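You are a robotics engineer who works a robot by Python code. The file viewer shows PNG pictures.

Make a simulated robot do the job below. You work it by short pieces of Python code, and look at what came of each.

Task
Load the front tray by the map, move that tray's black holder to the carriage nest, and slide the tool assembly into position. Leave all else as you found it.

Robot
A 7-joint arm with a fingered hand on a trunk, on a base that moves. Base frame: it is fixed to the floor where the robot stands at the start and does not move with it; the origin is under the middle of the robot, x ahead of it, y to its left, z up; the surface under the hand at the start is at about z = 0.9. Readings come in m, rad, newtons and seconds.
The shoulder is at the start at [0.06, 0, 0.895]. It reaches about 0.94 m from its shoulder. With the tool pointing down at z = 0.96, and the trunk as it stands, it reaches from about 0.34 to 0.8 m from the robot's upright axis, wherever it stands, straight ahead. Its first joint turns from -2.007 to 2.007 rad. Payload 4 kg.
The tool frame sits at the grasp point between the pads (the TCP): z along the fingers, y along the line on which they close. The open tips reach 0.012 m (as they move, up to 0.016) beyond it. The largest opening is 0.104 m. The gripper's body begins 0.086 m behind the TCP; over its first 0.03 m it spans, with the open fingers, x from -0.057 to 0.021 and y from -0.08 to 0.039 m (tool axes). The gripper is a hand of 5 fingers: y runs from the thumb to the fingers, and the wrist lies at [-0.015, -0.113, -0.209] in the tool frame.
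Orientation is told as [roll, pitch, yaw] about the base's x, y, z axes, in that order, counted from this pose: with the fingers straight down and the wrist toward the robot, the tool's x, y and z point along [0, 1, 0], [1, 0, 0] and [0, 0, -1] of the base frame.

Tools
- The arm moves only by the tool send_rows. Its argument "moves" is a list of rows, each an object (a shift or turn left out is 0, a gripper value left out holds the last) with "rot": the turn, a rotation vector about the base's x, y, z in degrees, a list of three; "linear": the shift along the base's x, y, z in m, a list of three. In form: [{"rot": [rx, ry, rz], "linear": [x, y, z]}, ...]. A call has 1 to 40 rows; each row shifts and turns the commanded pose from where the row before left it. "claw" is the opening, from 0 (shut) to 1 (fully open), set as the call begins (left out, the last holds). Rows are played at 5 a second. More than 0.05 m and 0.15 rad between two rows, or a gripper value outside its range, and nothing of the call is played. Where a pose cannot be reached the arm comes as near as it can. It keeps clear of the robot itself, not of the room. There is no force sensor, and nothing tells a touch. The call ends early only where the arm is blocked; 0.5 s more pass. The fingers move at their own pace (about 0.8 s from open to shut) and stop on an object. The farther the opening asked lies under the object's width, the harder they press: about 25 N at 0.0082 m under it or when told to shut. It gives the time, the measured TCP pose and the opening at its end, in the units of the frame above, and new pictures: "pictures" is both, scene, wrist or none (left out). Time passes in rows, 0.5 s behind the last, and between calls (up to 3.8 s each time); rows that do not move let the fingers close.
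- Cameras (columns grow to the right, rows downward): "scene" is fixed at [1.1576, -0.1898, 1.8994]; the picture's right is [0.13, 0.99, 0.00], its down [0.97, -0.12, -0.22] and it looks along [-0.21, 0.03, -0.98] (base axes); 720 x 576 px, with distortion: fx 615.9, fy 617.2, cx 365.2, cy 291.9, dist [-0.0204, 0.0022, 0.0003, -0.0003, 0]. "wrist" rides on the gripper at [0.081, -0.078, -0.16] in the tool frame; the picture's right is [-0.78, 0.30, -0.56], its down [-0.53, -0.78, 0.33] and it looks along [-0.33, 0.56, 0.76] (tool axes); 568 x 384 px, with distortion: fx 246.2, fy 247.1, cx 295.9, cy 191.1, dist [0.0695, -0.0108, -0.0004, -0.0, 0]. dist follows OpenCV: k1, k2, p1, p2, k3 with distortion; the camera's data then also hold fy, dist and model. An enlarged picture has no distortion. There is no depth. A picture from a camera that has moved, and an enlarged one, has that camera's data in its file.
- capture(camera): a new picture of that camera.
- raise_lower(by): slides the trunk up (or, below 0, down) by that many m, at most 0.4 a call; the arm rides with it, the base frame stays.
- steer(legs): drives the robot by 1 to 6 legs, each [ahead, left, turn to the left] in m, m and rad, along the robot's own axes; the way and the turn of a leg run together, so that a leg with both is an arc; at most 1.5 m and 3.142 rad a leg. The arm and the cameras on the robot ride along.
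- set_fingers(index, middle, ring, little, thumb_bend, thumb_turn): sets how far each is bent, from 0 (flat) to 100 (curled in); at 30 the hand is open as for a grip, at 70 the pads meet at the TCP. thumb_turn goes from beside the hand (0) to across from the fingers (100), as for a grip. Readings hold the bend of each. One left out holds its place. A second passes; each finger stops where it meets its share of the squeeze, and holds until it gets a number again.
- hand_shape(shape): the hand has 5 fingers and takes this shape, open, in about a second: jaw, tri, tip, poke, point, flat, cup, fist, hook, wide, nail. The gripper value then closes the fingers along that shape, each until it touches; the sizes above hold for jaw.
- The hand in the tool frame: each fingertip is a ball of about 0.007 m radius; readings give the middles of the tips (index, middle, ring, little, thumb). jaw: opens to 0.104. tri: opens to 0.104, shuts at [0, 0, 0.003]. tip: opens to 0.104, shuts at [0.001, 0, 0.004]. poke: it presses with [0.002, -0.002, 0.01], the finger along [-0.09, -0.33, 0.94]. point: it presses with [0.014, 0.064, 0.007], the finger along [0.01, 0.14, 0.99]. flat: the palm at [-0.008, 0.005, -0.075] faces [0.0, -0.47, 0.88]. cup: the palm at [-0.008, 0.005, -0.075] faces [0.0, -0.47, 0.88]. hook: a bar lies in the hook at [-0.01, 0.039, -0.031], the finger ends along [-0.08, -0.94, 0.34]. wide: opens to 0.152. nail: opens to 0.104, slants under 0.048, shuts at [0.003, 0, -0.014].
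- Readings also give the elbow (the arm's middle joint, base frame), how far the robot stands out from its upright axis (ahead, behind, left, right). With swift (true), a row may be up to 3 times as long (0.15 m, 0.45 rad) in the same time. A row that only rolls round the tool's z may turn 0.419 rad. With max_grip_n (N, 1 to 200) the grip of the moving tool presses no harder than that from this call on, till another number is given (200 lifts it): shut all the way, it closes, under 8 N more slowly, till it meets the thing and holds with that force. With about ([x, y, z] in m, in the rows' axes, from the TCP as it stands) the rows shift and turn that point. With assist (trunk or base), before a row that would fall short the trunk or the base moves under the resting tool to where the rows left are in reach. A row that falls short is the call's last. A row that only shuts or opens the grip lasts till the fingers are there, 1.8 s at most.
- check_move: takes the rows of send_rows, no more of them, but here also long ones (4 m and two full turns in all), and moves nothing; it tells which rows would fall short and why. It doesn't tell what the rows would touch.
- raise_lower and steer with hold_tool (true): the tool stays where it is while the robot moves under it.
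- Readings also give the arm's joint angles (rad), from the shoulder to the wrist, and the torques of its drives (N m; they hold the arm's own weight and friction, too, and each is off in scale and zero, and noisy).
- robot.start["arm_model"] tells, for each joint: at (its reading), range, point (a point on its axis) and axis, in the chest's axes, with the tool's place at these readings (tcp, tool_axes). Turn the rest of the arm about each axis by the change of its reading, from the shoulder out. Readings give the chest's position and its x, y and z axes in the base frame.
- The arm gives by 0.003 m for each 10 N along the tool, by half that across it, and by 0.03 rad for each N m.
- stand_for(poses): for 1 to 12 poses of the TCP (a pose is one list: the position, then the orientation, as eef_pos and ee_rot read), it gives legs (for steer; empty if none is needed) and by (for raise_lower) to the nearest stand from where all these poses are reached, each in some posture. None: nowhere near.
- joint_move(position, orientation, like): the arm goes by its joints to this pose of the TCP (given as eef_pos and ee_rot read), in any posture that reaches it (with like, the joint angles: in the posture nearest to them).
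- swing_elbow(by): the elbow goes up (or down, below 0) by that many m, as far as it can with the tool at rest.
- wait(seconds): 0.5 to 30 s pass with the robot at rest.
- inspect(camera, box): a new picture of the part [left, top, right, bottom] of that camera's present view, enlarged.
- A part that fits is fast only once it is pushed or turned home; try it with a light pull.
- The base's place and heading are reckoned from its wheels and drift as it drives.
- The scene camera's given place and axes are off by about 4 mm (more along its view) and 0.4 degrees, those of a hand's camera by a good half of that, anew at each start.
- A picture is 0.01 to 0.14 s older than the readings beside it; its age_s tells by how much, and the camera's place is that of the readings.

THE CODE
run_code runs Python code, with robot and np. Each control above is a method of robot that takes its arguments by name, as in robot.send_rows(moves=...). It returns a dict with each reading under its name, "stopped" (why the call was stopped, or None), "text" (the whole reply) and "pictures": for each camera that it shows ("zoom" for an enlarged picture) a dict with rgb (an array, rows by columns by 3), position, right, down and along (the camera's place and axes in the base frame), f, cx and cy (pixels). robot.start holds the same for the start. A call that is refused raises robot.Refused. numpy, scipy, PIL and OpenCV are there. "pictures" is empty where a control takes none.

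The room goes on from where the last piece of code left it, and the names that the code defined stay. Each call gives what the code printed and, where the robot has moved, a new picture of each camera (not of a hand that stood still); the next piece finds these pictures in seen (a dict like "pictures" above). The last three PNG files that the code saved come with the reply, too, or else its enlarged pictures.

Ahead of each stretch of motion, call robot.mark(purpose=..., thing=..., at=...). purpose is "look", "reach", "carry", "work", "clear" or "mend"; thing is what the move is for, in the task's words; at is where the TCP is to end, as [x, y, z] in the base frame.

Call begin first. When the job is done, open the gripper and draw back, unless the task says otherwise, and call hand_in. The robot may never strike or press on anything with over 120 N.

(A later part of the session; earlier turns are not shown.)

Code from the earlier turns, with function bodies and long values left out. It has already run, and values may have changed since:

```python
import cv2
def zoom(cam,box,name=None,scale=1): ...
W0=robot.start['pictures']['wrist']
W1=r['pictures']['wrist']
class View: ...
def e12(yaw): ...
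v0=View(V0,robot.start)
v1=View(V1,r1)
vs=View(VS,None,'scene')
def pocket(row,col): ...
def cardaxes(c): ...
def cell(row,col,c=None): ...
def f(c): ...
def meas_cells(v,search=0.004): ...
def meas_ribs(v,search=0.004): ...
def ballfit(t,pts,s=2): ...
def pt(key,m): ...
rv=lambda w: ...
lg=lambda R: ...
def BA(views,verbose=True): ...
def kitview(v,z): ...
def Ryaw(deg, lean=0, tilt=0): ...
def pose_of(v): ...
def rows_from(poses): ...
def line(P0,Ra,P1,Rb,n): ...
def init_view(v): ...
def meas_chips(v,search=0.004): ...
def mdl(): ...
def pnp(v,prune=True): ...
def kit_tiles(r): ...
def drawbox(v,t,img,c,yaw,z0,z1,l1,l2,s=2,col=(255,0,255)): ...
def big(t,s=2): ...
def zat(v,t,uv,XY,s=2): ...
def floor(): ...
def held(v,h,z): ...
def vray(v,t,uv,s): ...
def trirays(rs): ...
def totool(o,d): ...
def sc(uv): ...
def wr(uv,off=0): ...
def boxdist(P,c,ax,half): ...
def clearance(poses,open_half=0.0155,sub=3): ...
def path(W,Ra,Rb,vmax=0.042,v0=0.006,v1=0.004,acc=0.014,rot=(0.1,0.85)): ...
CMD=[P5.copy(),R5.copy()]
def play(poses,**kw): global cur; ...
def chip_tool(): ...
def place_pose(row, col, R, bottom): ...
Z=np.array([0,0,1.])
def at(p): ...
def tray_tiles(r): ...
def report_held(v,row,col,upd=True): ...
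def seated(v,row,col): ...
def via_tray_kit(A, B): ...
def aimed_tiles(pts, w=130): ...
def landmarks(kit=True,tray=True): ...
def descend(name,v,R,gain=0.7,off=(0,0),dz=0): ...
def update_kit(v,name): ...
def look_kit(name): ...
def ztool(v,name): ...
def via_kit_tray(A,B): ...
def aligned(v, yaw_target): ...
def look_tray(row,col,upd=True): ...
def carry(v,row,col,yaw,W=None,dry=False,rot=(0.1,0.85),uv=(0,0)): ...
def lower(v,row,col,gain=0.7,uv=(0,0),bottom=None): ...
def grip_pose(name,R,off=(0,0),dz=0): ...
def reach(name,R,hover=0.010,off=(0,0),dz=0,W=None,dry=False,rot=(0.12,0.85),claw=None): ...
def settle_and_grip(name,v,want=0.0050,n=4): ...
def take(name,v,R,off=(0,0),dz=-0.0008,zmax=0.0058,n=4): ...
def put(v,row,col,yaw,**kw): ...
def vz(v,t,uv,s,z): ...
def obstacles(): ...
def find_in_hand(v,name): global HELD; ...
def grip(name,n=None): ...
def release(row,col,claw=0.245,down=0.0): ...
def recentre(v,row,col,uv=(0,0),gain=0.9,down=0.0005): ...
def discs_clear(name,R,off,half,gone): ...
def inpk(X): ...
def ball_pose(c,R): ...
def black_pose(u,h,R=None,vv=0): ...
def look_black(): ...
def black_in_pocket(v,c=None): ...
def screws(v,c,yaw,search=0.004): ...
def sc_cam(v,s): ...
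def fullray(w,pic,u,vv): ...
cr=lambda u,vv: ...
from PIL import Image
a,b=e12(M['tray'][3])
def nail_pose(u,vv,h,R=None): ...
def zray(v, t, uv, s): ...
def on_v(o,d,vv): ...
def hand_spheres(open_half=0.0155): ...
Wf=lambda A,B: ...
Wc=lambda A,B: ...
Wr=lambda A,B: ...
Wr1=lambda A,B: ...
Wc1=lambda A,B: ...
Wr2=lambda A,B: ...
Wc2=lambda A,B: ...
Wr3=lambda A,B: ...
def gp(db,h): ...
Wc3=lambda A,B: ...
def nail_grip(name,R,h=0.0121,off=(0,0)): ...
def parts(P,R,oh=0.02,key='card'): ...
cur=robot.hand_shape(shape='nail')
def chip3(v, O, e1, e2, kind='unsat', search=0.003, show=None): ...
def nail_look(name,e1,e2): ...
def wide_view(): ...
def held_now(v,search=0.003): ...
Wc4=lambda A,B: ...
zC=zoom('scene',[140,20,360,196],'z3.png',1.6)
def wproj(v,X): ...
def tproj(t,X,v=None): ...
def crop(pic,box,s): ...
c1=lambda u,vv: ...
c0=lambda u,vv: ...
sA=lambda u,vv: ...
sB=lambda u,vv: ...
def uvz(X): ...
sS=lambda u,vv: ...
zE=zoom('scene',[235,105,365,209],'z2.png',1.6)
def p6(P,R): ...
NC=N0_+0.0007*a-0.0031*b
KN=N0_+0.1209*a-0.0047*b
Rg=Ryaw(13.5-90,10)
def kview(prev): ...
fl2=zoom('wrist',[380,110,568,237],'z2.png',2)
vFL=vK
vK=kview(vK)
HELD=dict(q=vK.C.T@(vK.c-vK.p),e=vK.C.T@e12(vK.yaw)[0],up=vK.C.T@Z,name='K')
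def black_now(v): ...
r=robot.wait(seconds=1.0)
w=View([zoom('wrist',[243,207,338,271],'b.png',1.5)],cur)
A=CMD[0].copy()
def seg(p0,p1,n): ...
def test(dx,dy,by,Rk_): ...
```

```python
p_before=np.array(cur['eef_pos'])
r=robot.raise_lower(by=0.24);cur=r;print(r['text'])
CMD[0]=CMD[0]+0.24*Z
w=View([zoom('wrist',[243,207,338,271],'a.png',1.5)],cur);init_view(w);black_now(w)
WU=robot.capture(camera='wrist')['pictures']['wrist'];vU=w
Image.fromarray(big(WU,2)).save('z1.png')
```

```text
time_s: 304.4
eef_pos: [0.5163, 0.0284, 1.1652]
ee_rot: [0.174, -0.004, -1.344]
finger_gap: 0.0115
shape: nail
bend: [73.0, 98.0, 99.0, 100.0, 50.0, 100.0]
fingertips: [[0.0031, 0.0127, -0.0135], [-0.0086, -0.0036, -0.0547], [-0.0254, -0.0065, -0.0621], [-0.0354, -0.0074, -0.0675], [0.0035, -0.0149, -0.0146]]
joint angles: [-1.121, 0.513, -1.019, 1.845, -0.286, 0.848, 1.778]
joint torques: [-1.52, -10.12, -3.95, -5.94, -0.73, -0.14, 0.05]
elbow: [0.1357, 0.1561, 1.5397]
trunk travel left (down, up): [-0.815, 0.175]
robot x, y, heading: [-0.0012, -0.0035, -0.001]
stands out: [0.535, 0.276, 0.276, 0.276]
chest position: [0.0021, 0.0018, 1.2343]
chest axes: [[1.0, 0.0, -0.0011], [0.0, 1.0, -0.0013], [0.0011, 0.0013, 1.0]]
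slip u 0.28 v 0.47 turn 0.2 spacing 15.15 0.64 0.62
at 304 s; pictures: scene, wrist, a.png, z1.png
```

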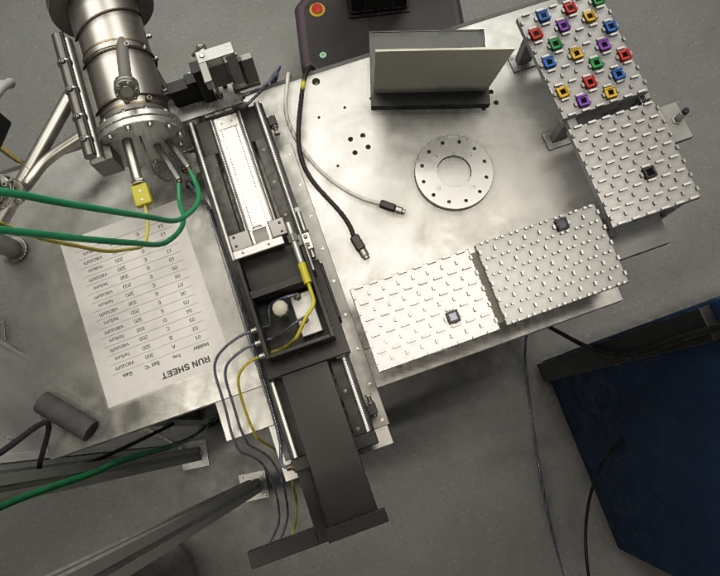

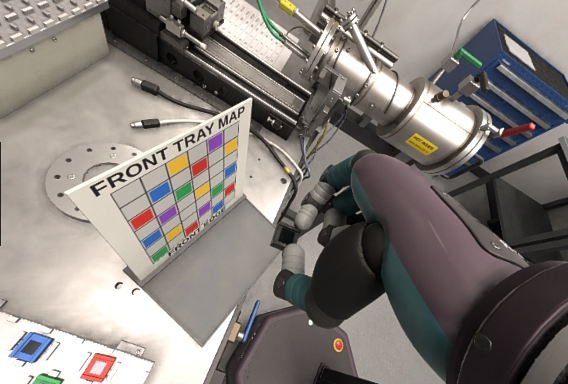

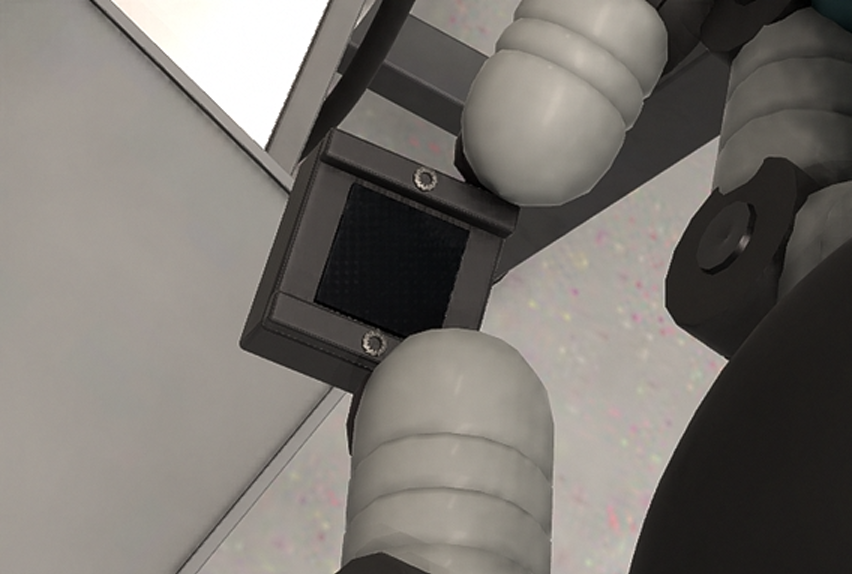

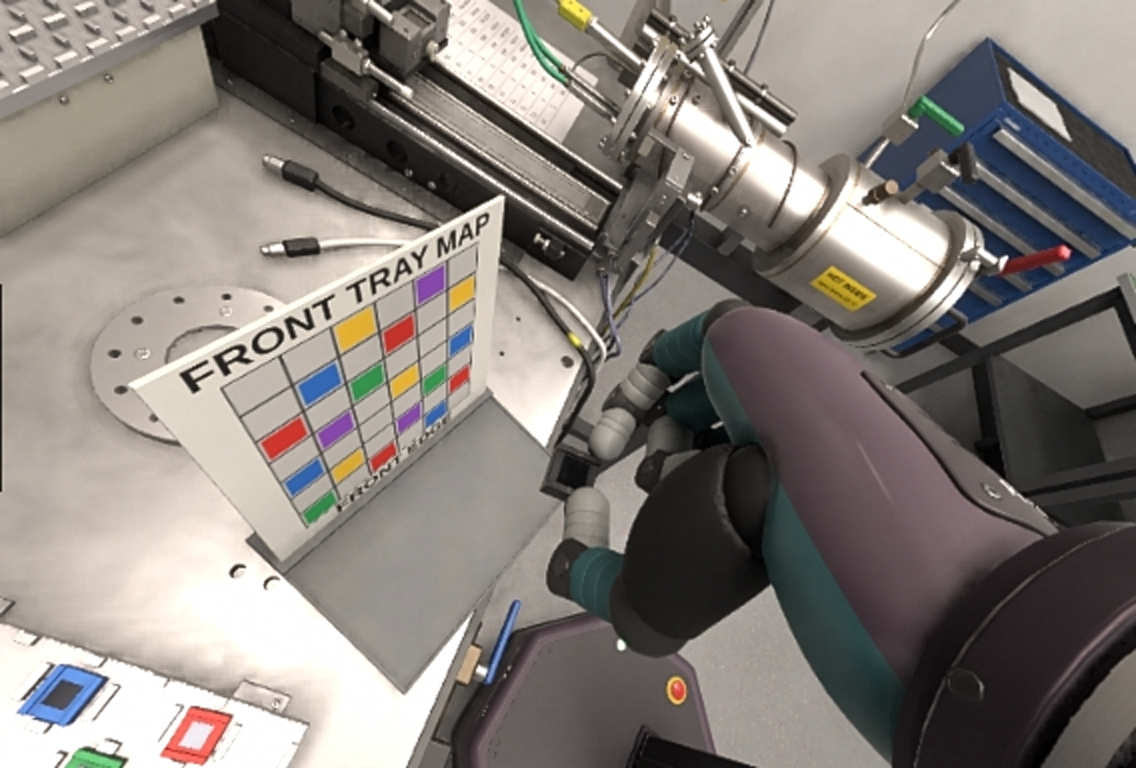

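```python
print('foot',vz(vU,vU.t[0],(500,278),1.5,0.0).round(3),vz(vU,vU.t[0],(500,278),1.5,0.03).round(3))
# the leg's near edge, from both heights
for nm,(vv_,t_,uvs,s_) in {'high':(vU,vU.t[0],[(500,272),(720,135)],1.5),'low':(vFL,fl2,[(222,338),(630,72)],2)}.items():
    for uv in uvs:
        o,d=vray(vv_,t_,uv,s_);print(nm,o.round(3),'azimuth',round(np.degrees(np.arctan2(d[1],d[0])),2),'slope',round(d[2]/np.hypot(d[0],d[1]),2))
u1=zoom('wrist',[205,285,385,384],'z1.png',2)
u2=zoom('wrist',[240,40,400,148],'z2.png',2)
u3=zoom('wrist',[130,0,270,95],'z3.png',2)
```

```text
foot [ 0.259 -0.601  0.   ] [ 0.266 -0.585  0.03 ]
high [0.551 0.115 1.338] azimuth -111.92 slope -1.72
high [0.551 0.115 1.338] azimuth -112.12 slope -1.34
low [0.551 0.112 1.091] azimuth -112.07 slope -0.61
low [0.551 0.112 1.091] azimuth -111.99 slope -0.32
at 304 s; pictures: z1.png, z2.png, z3.png
```

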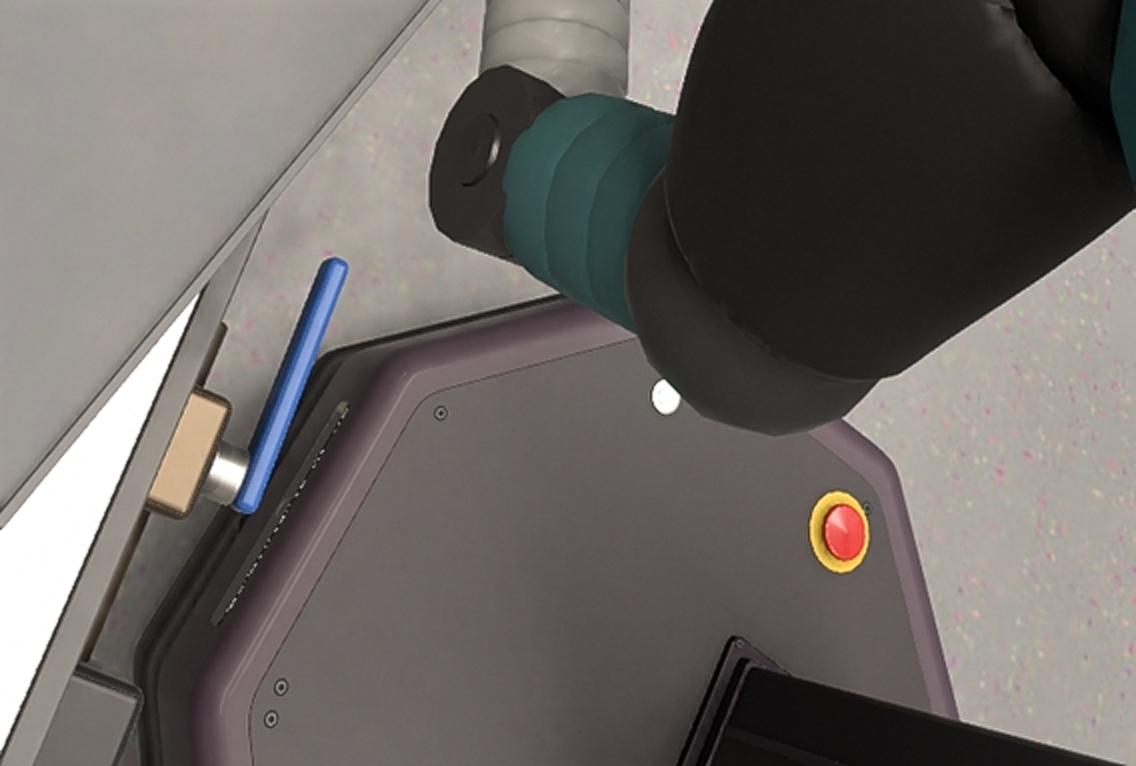

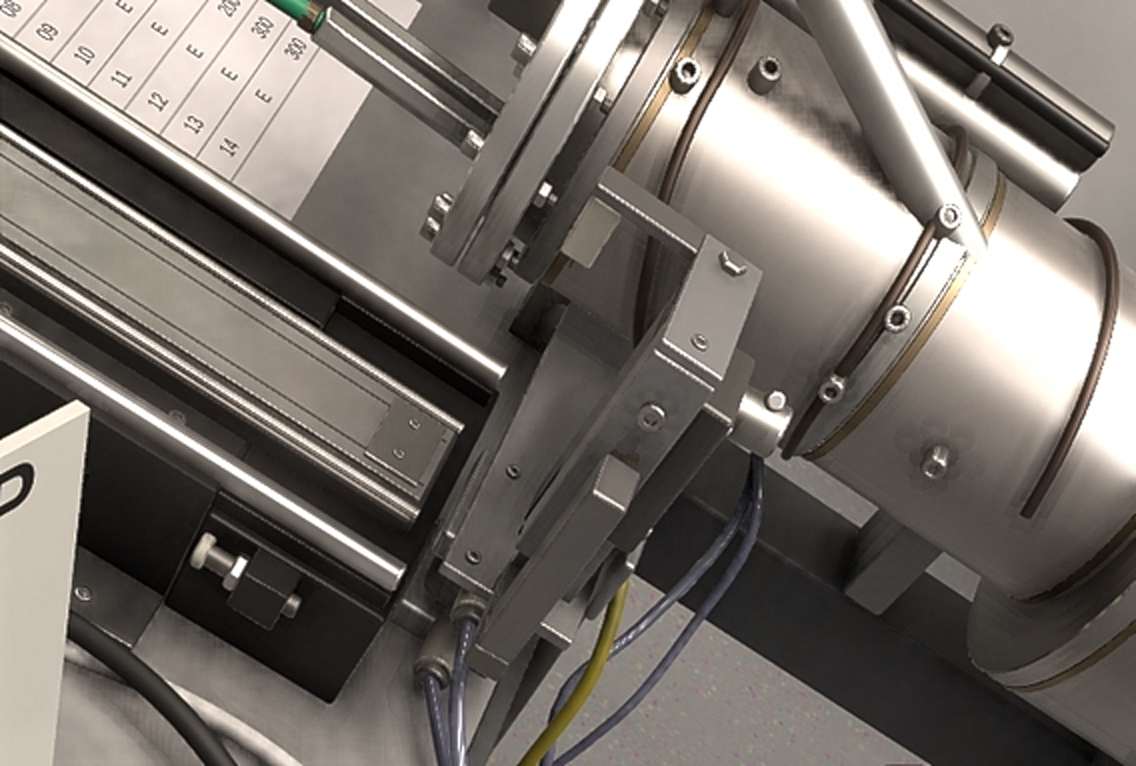

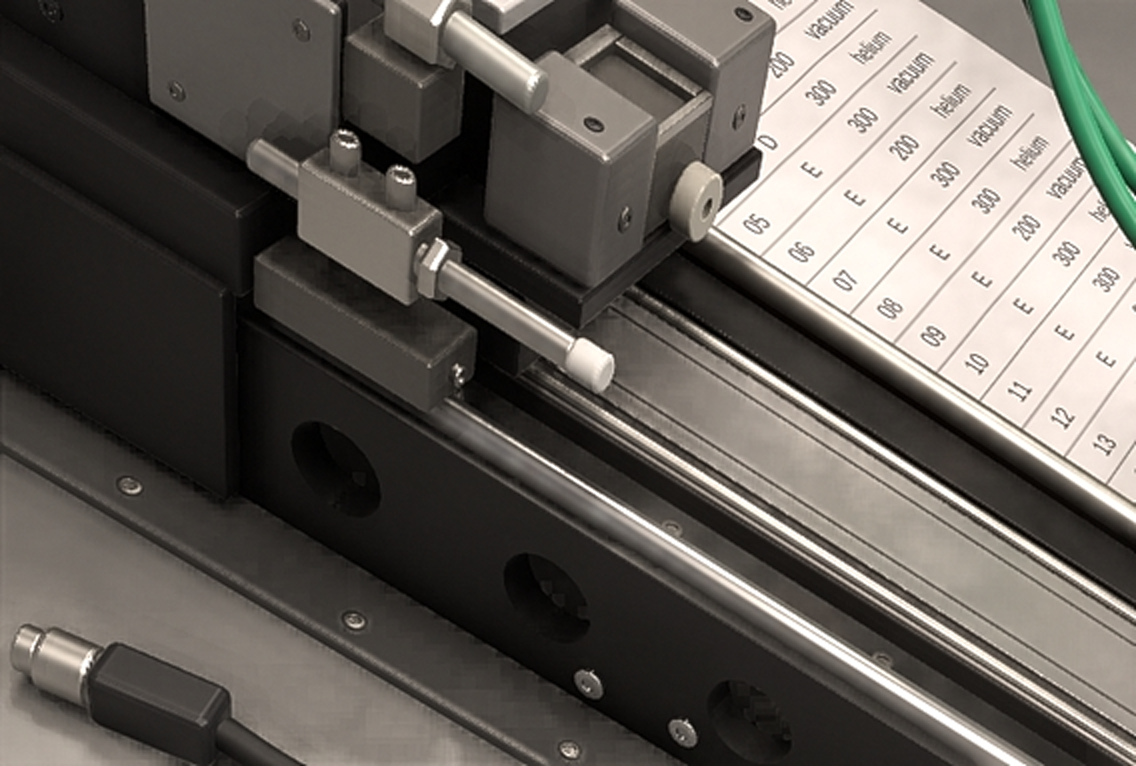

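```python
def overlay_floor(w,pic,pts,name):
    im=big(pic,2).copy()
    for X in pts:
        uv,d=wproj(w,X)
        if d>0: cv2.circle(im,(int(uv[0]*2),int(uv[1]*2)),3,(255,0,0),-1)
    Image.fromarray(im).save(name)
octo=np.array([[0.276,0.114],[0.276,-0.114],[0.114,-0.276],[-0.114,-0.276],[-0.276,-0.114],[-0.276,0.114],[-0.114,0.276],[0.114,0.276]])
pts=[np.r_[octo[i]*(1-k)+octo[(i+1)%8]*k+[0.19,-0.12],z] for i in range(8) for k in np.linspace(0,1,10) for z in (0.02,)]
overlay_floor(v0,W0,pts,'z1.png');overlay_floor(v1,W1,pts,'z2.png')
vU.t=[zoom('wrist',b_) for b_ in ([100,150,250,251],[130,120,260,208],[130,180,260,268])]+vU.t
print(meas_cells(vU,0.005),pnp(vU));P,R=pose_of(vU);print((P-CMD[0])*1e3)
U2=lambda u,vv:vray(vU,u2,(u,vv),2);U3=lambda u,vv:vray(vU,u3,(u,vv),2)
sC=lambda u,vv:vray(vs,zC,(u,vv),1.6);sE=lambda u,vv:vray(vs,zE,(u,vv),1.6)
F={'stop head':[sE(376,262),U2(200,552)],'blockL front screw':[sA(616,171),U3(594,124)],'blockR front screw':[sA(178,317),U3(744,14)],
   'damper cap':[sA(788,30),U3(605,373)],'probe tip':[sA(700,170),U3(536,90)],'damper screw1':[sA(865,299),U3(403,174)],
   'nest front wall L':[sA(503,189),U3(668,117)],'nest front wall R':[sA(330,249),U3(712,97)],
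   'blockL front inner corner':[sA(504,165),U3(655,118)],'blockR front inner corner':[sA(315,241),U3(720,65)],
   'lower body corner':[sA(1028,559),U3(222,288)],'upper body corner':[sA(993,527),U3(238,212)],
   'end screw':[sC(458,150),U2(700,342)],'end bolt':[sC(325,190),U2(733,262)],'arm tip top':[sC(358,328),U2(604,175)],'arm tip bottom':[sC(375,365),U2(572,255)],
   'plate screw1':[sC(480,532),U2(399,453)],'plate screw2':[sC(429,548),U2(415,424)],'hose fitting':[sC(258,780),U2(312,15)],'flange bolt':[sC(220,655),U2(430,227)],'flange bolt2':[sC(215,603),U2(443,203)]}
PT={}
for k,rs in F.items():
    X,e=trirays(rs);PT[k]=X;print(k,uvz(X),X.round(3),e)
```

```text
17 (17, 0.025213620272463443)
[-0.8353  0.2683 -1.1064]
stop head [-190.7   73.8  937.6] [ 0.664 -0.28   0.938] [0.29, 0.29]
blockL front screw [  -6.6   32.1 1029.1] [ 0.853 -0.282  1.029] [0.15, 0.15]
blockR front screw [  -6.7  -38.9 1029. ] [ 0.868 -0.351  1.029] [0.11, 0.11]
damper cap [-31.4  64.5 998.6] [ 0.822 -0.256  0.999] [0.27, 0.27]
probe tip [   0.7   44.8 1037.1] [ 0.857 -0.268  1.037] [0.14, 0.14]
damper screw1 [  20.3   62.  1012.6] [ 0.873 -0.247  1.013] [0.36, 0.36]
nest front wall L [ -12.5   13.3 1027. ] [ 0.851 -0.302  1.027] [2.38, 2.38]
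nest front wall R [ -12.4  -14.3 1021.3] [ 0.857 -0.329  1.021] [0.31, 0.31]
blockL front inner corner [ -13.3   16.1 1028.5] [ 0.85  -0.299  1.029] [0.16, 0.16]
blockR front inner corner [ -12.1  -15.7 1028.3] [ 0.857 -0.33   1.028] [0.62, 0.62]
lower body corner [ 56.2  73.2 966.8] [ 0.906 -0.229  0.967] [0.64, 0.64]
upper body corner [ 54.4  69.4 985.1] [ 0.905 -0.233  0.985] [0.55, 0.55]
end screw [-282.4   43.1 1070.4] [ 0.581 -0.329  1.07 ] [0.01, 0.01]
end bolt [-282.2    3.  1071.6] [ 0.589 -0.368  1.072] [0.14, 0.14]
arm tip top [-238.9   -0.6 1068.8] [ 0.633 -0.363  1.069] [0.47, 0.47]
arm tip bottom [-242.9   -1.3 1043.1] [ 0.629 -0.364  1.043] [0.72, 0.72]
plate screw1 [-229.3    7.9  957.8] [ 0.64  -0.352  0.958] [0.13, 0.13]
plate screw2 [-229.4   -9.1  957.7] [ 0.644 -0.369  0.958] [0.08, 0.08]
hose fitting [-139.5  -73.2 1018.3] [ 0.745 -0.413  1.018] [0.67, 0.67]
flange bolt [-203.1  -78.6  977.3] [ 0.684 -0.431  0.977] [1.88, 1.88]
flange bolt2 [-206.4  -71.2  994.8] [ 0.679 -0.425  0.995] [5.61, 5.61]
at 304 s; pictures: z1.png, z2.png
```

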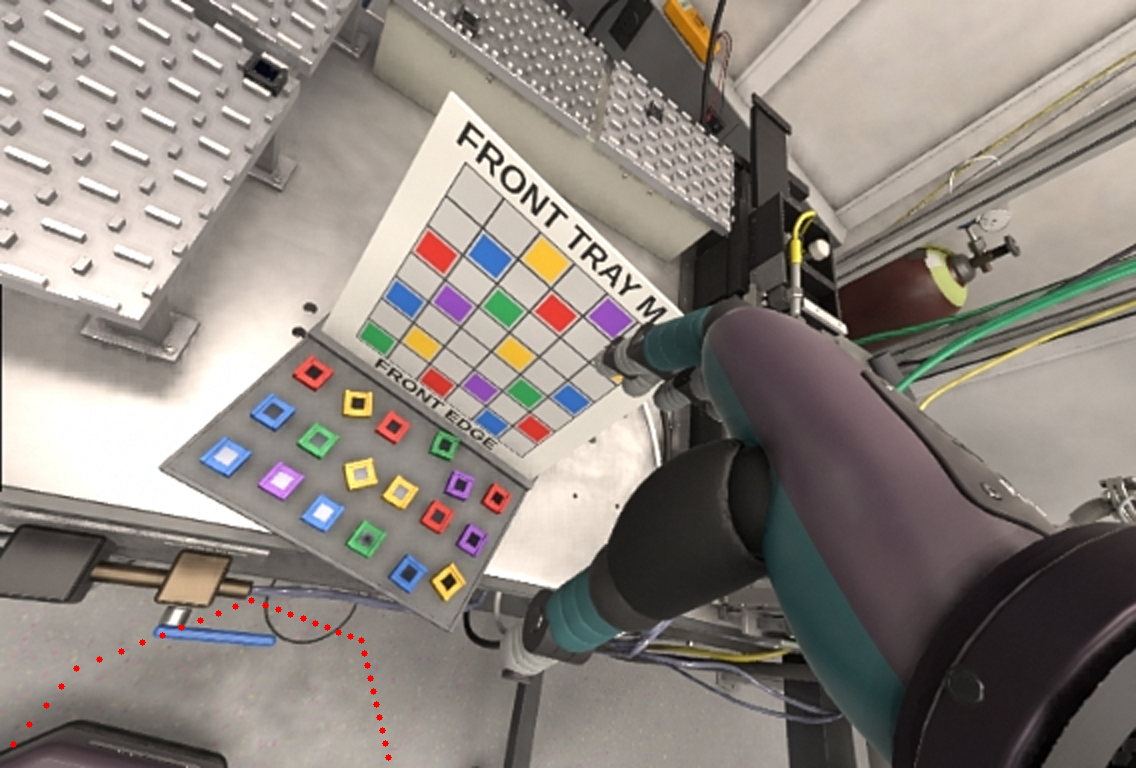

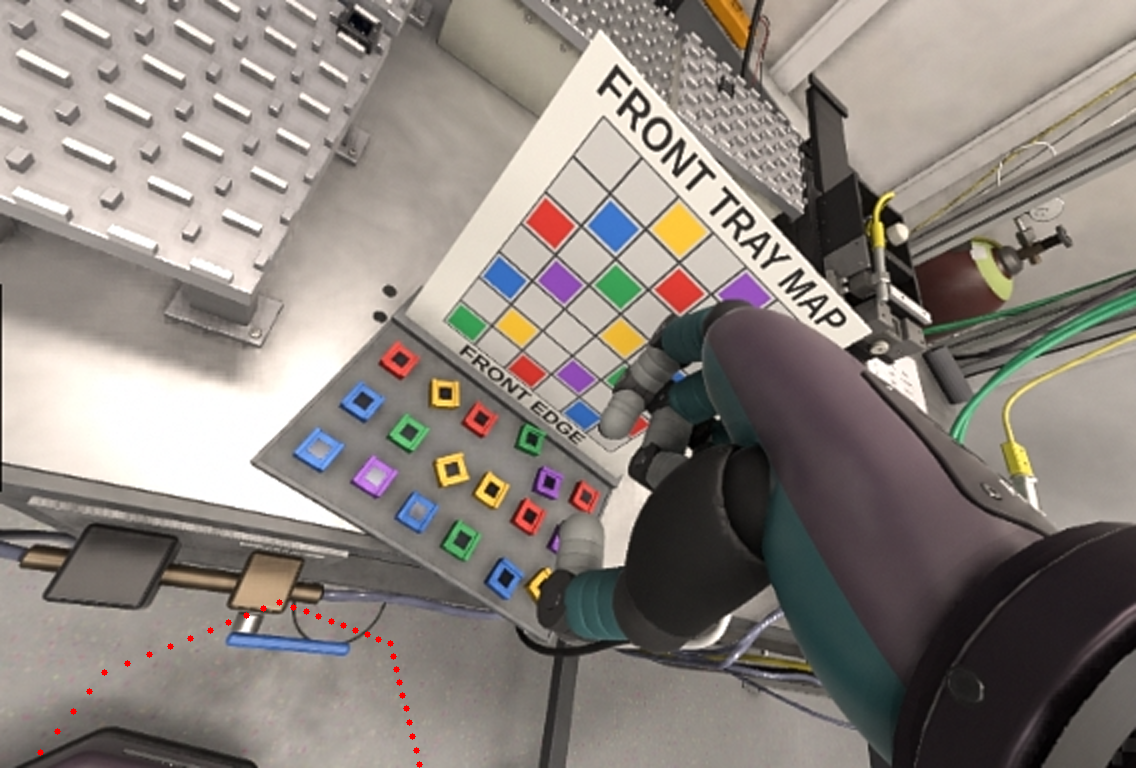

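```python
Image.fromarray(crop(W0,[110,280,310,384],5)).save('z1.png')
Image.fromarray(crop(W1,[120,280,320,384],5)).save('z2.png')
def gz(ry,z): o,d=ry;return o+d*(z-o[2])/d[2]
f0=lambda u,vv:fullray(v0,W0,(u+.5)/2-.5,(vv+.5)/2-.5);f1=lambda u,vv:fullray(v1,W1,(u+.5)/2-.5,(vv+.5)/2-.5)
print('W0 loop',[gz(f0(*q),0.003)[:2].round(3) for q in [(265,602),(272,625),(290,638),(310,641),(335,634),(355,606)]])
print('W1 loop',[gz(f1(*q),0.003)[:2].round(3) for q in [(294,605),(300,622),(320,637),(345,641),(368,630),(385,606)]])
for z in (0,0.1,0.2,0.3):
    print('bar',z,[gz(f0(*q),z)[:2].round(3) for q in [(516,685),(503,765)]],[gz(f1(*q),z)[:2].round(3) for q in [(552,660),(540,765)]],[vz(vU,vU.t[-1],q,1.5,z)[:2].round(3) for q in [(368,88),(460,135)]])
print('base',[gz(vray(vU,u1,q,2),0.05)[:2].round(3) for q in [(327,352),(140,635),(565,295)]])
```

```text
W0 loop [array([ 0.472, -0.026]), array([ 0.441, -0.062]), array([ 0.431, -0.104]), array([ 0.437, -0.141]), array([ 0.462, -0.178]), array([ 0.52 , -0.186])]
W1 loop [array([ 0.471, -0.03 ]), array([ 0.449, -0.057]), array([ 0.438, -0.104]), array([ 0.445, -0.151]), array([ 0.476, -0.181]), array([ 0.525, -0.189])]
bar 0 [array([ 0.497, -0.625]), array([ 0.349, -0.66 ])] [array([ 0.558, -0.623]), array([ 0.364, -0.673])] [array([ 0.41 , -0.653]), array([ 0.338, -0.671])]
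bar 0.1 [array([ 0.492, -0.574]), array([ 0.356, -0.606])] [array([ 0.547, -0.566]), array([ 0.369, -0.612])] [array([ 0.42 , -0.596]), array([ 0.354, -0.612])]
bar 0.2 [array([ 0.488, -0.523]), array([ 0.363, -0.552])] [array([ 0.537, -0.509]), array([ 0.374, -0.551])] [array([ 0.431, -0.538]), array([ 0.37 , -0.553])]
bar 0.3 [array([ 0.483, -0.471]), array([ 0.37 , -0.498])] [array([ 0.526, -0.451]), array([ 0.379, -0.489])] [array([ 0.441, -0.481]), array([ 0.386, -0.494])]
base [array([ 0.246, -0.115]), array([0.254, 0.093]), array([ 0.102, -0.257])]
at 304 s; pictures: z1.png, z2.png
```

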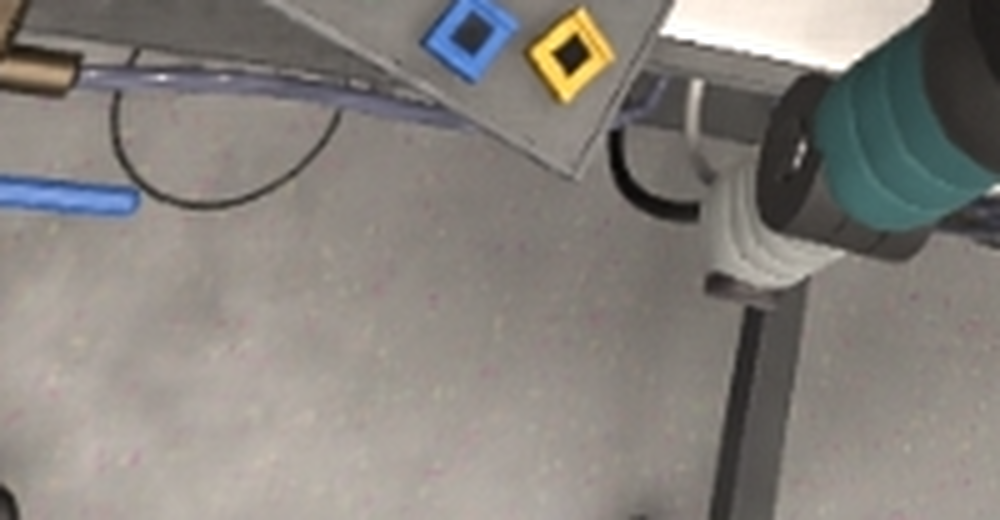

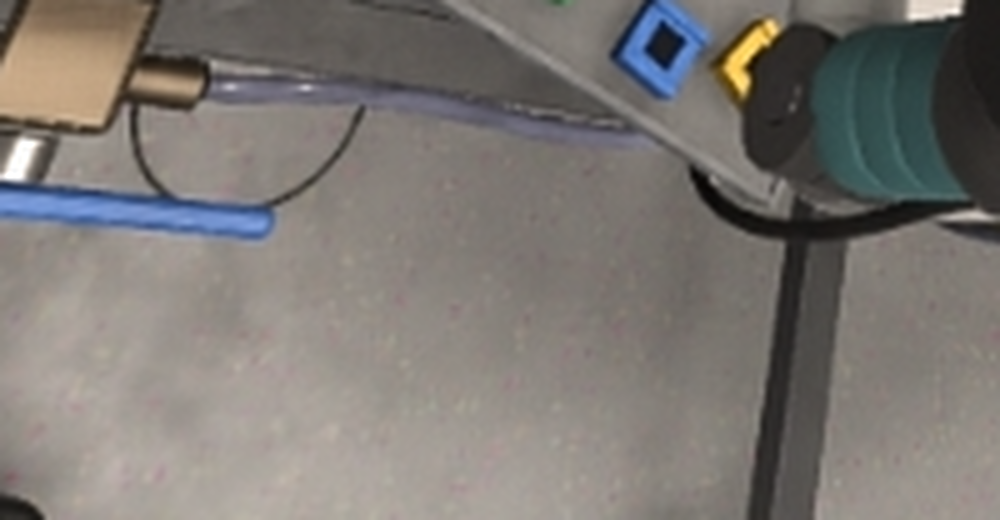

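```python
for dx,dy in ((0.145,-0.18),(0.13,-0.18),(0.11,-0.18)):
    for nm,R in {'y-15 l10 t-15':Ryaw(-15,10,-15),'y-10 l10 t-25':Ryaw(-10,10,-25),'y-78 l30':Ryaw(-78,30),'y12 t-25':Ryaw(12,0,-25),'y12 t-10':Ryaw(12,0,-10)}.items():
        print(dx,dy,nm,'|',test(dx,dy,0.0,R), (R[:,2]).round(2))
```

```text
0.145 -0.18 y-15 l10 t-15 | every row is in reach [ 0.29  0.1  -0.95]
0.145 -0.18 y-10 l10 t-25 | every row is in reach [ 0.44  0.08 -0.89]
0.145 -0.18 y-78 l30 | every row is in reach [ 0.49  0.1  -0.87]
0.145 -0.18 y12 t-25 | every row is in reach [ 0.41  0.09 -0.91]
0.145 -0.18 y12 t-10 | every row is in reach [ 0.17  0.04 -0.98]
0.13 -0.18 y-15 l10 t-15 | every row is in reach [ 0.29  0.1  -0.95]
0.13 -0.18 y-10 l10 t-25 | every row is in reach [ 0.44  0.08 -0.89]
0.13 -0.18 y-78 l30 | every row is in reach [ 0.49  0.1  -0.87]
0.13 -0.18 y12 t-25 | every row is in reach [ 0.41  0.09 -0.91]
0.13 -0.18 y12 t-10 | every row is in reach [ 0.17  0.04 -0.98]
0.11 -0.18 y-15 l10 t-15 | every row is in reach [ 0.29  0.1  -0.95]
0.11 -0.18 y-10 l10 t-25 | every row is in reach [ 0.44  0.08 -0.89]
0.11 -0.18 y-78 l30 | every row is in reach [ 0.49  0.1  -0.87]
0.11 -0.18 y12 t-25 | every row is in reach [ 0.41  0.09 -0.91]
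0.11 -0.18 y12 t-10 | every row is in reach [ 0.17  0.04 -0.98]
at 304 s; pictures: scene, wrist
```

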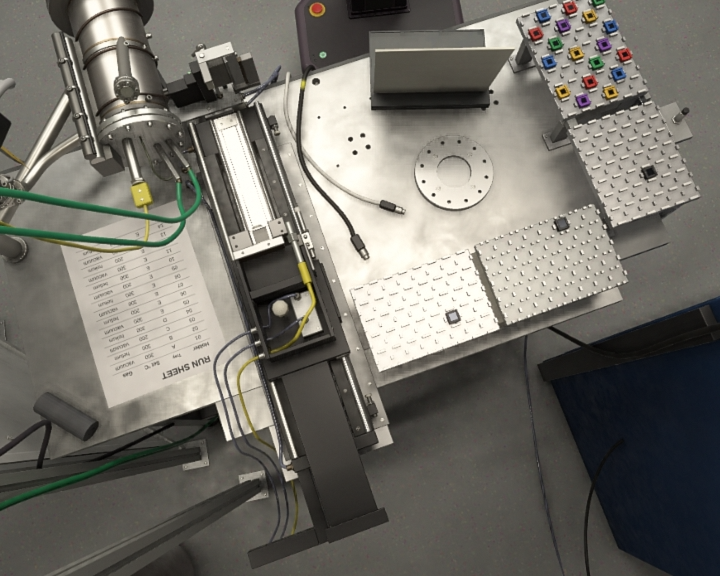

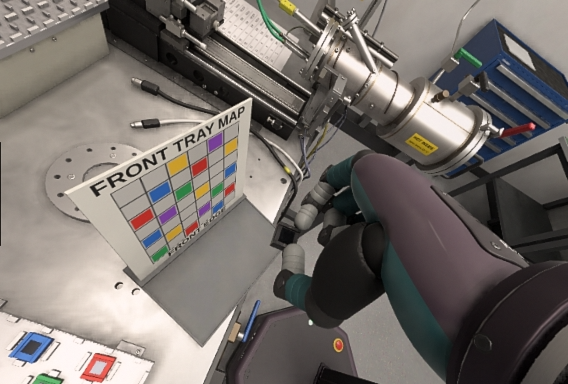

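```python
b0=np.array(cur['robot x, y, heading']);e0_=np.array(cur['eef_pos'])
r=robot.steer(legs=[[0.14,-0.18,0.0]]);cur=r;print(r['text'])
b1=np.array(r['robot x, y, heading']);dR=rv(Z*(b1[2]-b0[2]))
CMD[0]=np.r_[b1[:2],0]+dR@(CMD[0]-np.r_[b0[:2],0]);CMD[1]=dR@CMD[1]
print(CMD[0],np.array(r['eef_pos'])-CMD[0])
w=View([zoom('wrist',[243,207,338,271],'a.png',1.5)],cur);init_view(w);black_now(w)
```

```text
time_s: 306.5
eef_pos: [0.6565, -0.1519, 1.1657]
ee_rot: [0.174, -0.004, -1.346]
finger_gap: 0.0122
shape: nail
bend: [73.0, 98.0, 100.0, 100.0, 50.0, 100.0]
fingertips: [[0.0031, 0.0127, -0.0135], [-0.0094, -0.0029, -0.0543], [-0.0254, -0.0065, -0.0621], [-0.0372, -0.0064, -0.0681], [0.0028, -0.0158, -0.0138]]
joint angles: [-1.121, 0.511, -1.019, 1.843, -0.286, 0.85, 1.777]
joint torques: [-1.64, -10.09, -4.01, -5.74, -0.7, -0.21, 0.07]
elbow: [0.2719, -0.026, 1.5385]
trunk travel left (down, up): [-0.813, 0.177]
robot x, y, heading: [0.1406, -0.1826, -0.004]
stands out: [0.535, 0.276, 0.276, 0.276]
chest position: [0.1404, -0.1774, 1.2331]
chest axes: [[1.0, -0.0015, -0.0013], [0.0015, 1.0, -0.0011], [0.0013, 0.0011, 1.0]]
[ 0.6592 -0.1519  1.1664] [-0.0027  0.     -0.0007]
slip u 0.05 v 0.85 turn 1.1 spacing 15.40 0.54 0.6
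at 307 s; pictures: scene, wrist, a.png
```

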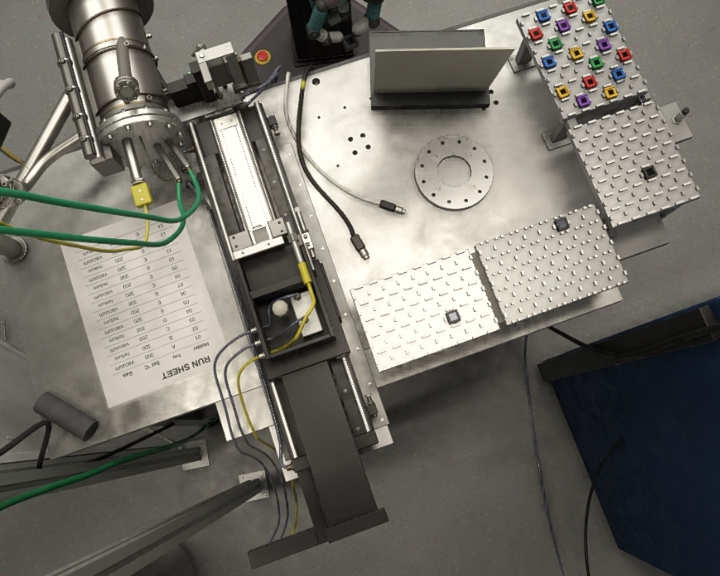

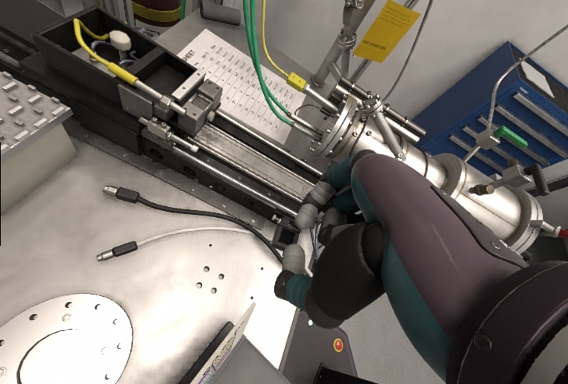

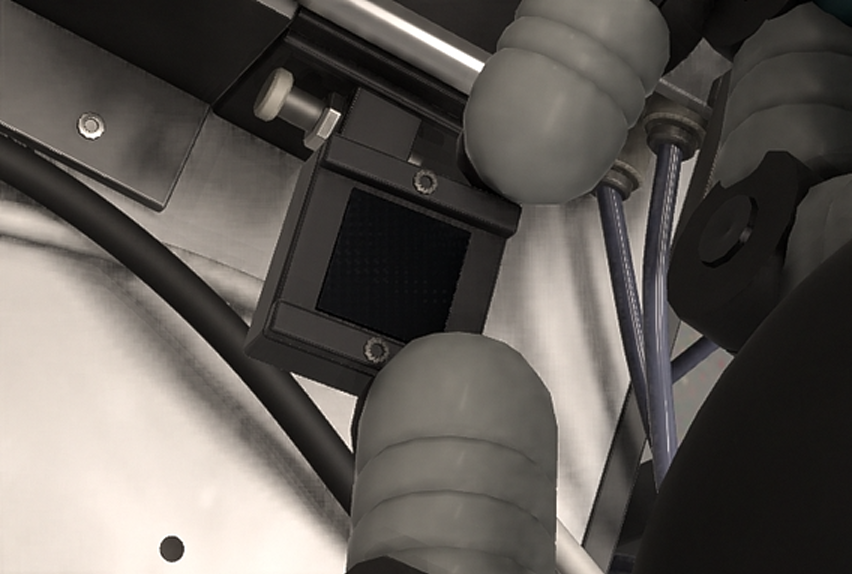

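```python
hS=zoom('scene',[315,18,375,66],'z1.png',1.6)
nW=zoom('wrist',[145,62,245,130],'z2.png',2)
tg=zoom('wrist',[335,0,435,68],'z3.png',1.5)
kW=zoom('wrist',[35,5,185,106])
vD=w;WD=robot.capture(camera='wrist')['pictures']['wrist']
```

```text
at 307 s; pictures: z1.png, z2.png, z3.png
```

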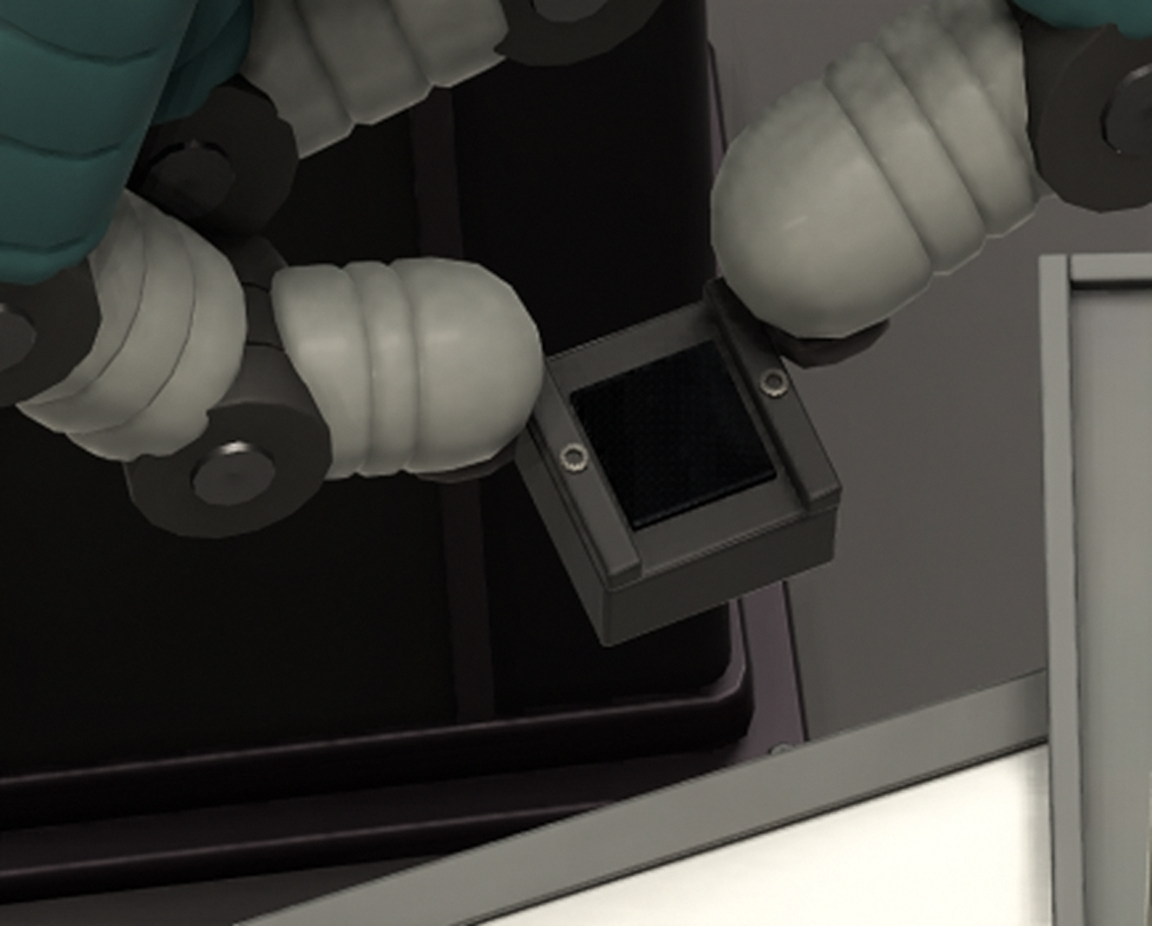

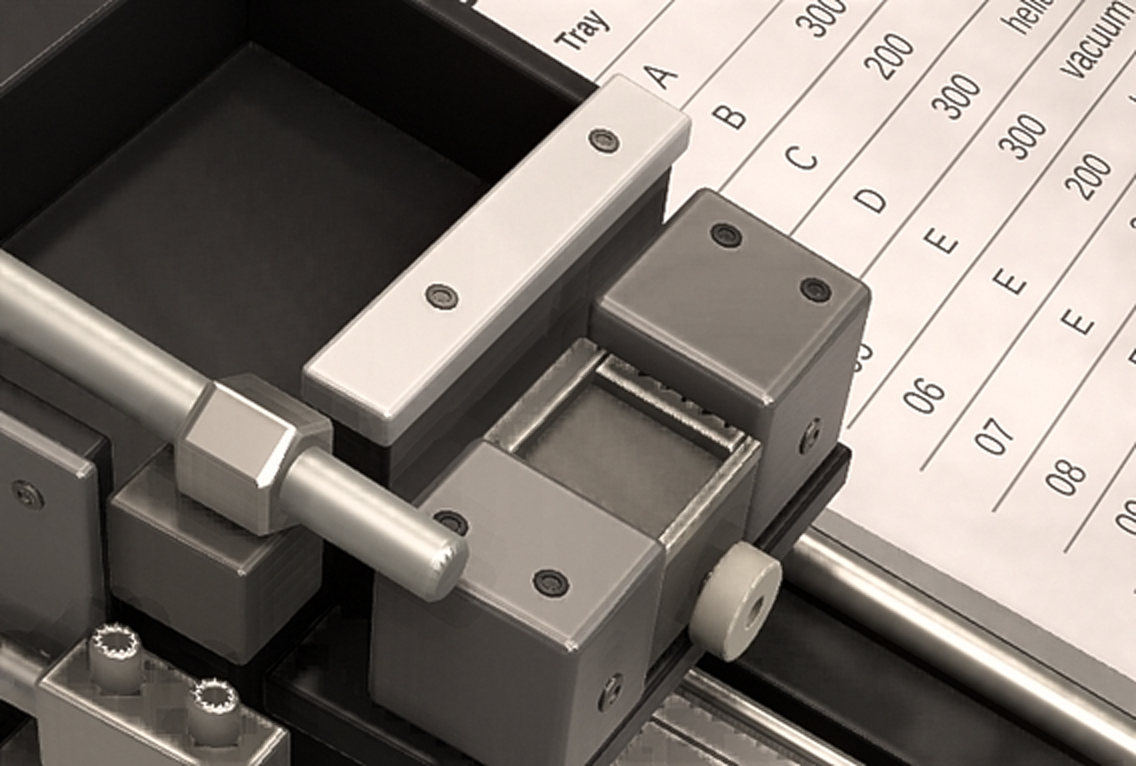

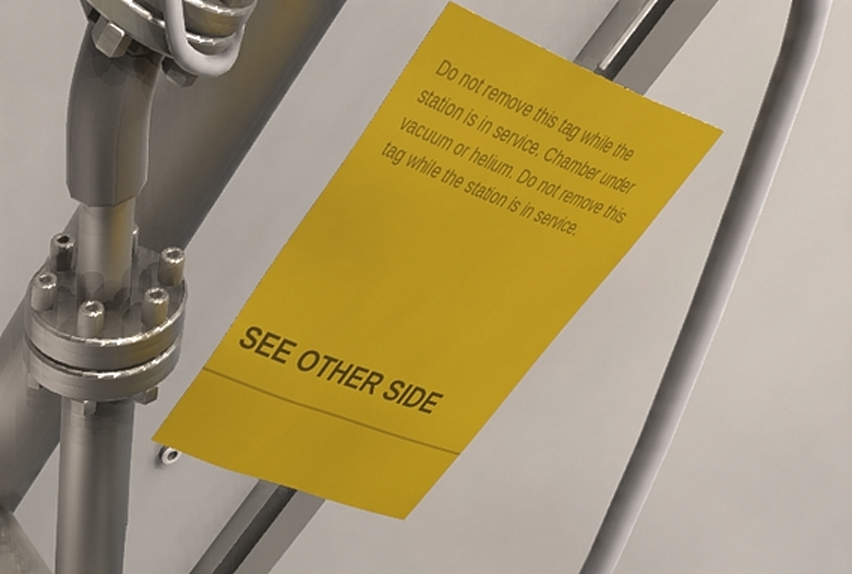

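```python
im=nW['rgb'].astype(np.uint8)[150:300,220:400];Image.fromarray(cv2.resize(im,None,fx=6,fy=6,interpolation=cv2.INTER_CUBIC)).save('z1.png')
nS=zoom('scene',[243,219,281,249],'z2.png',1.6)
Image.fromarray(big(kW,2)).save('z3.png')
```

```text
at 307 s; pictures: z1.png, z2.png, z3.png
```

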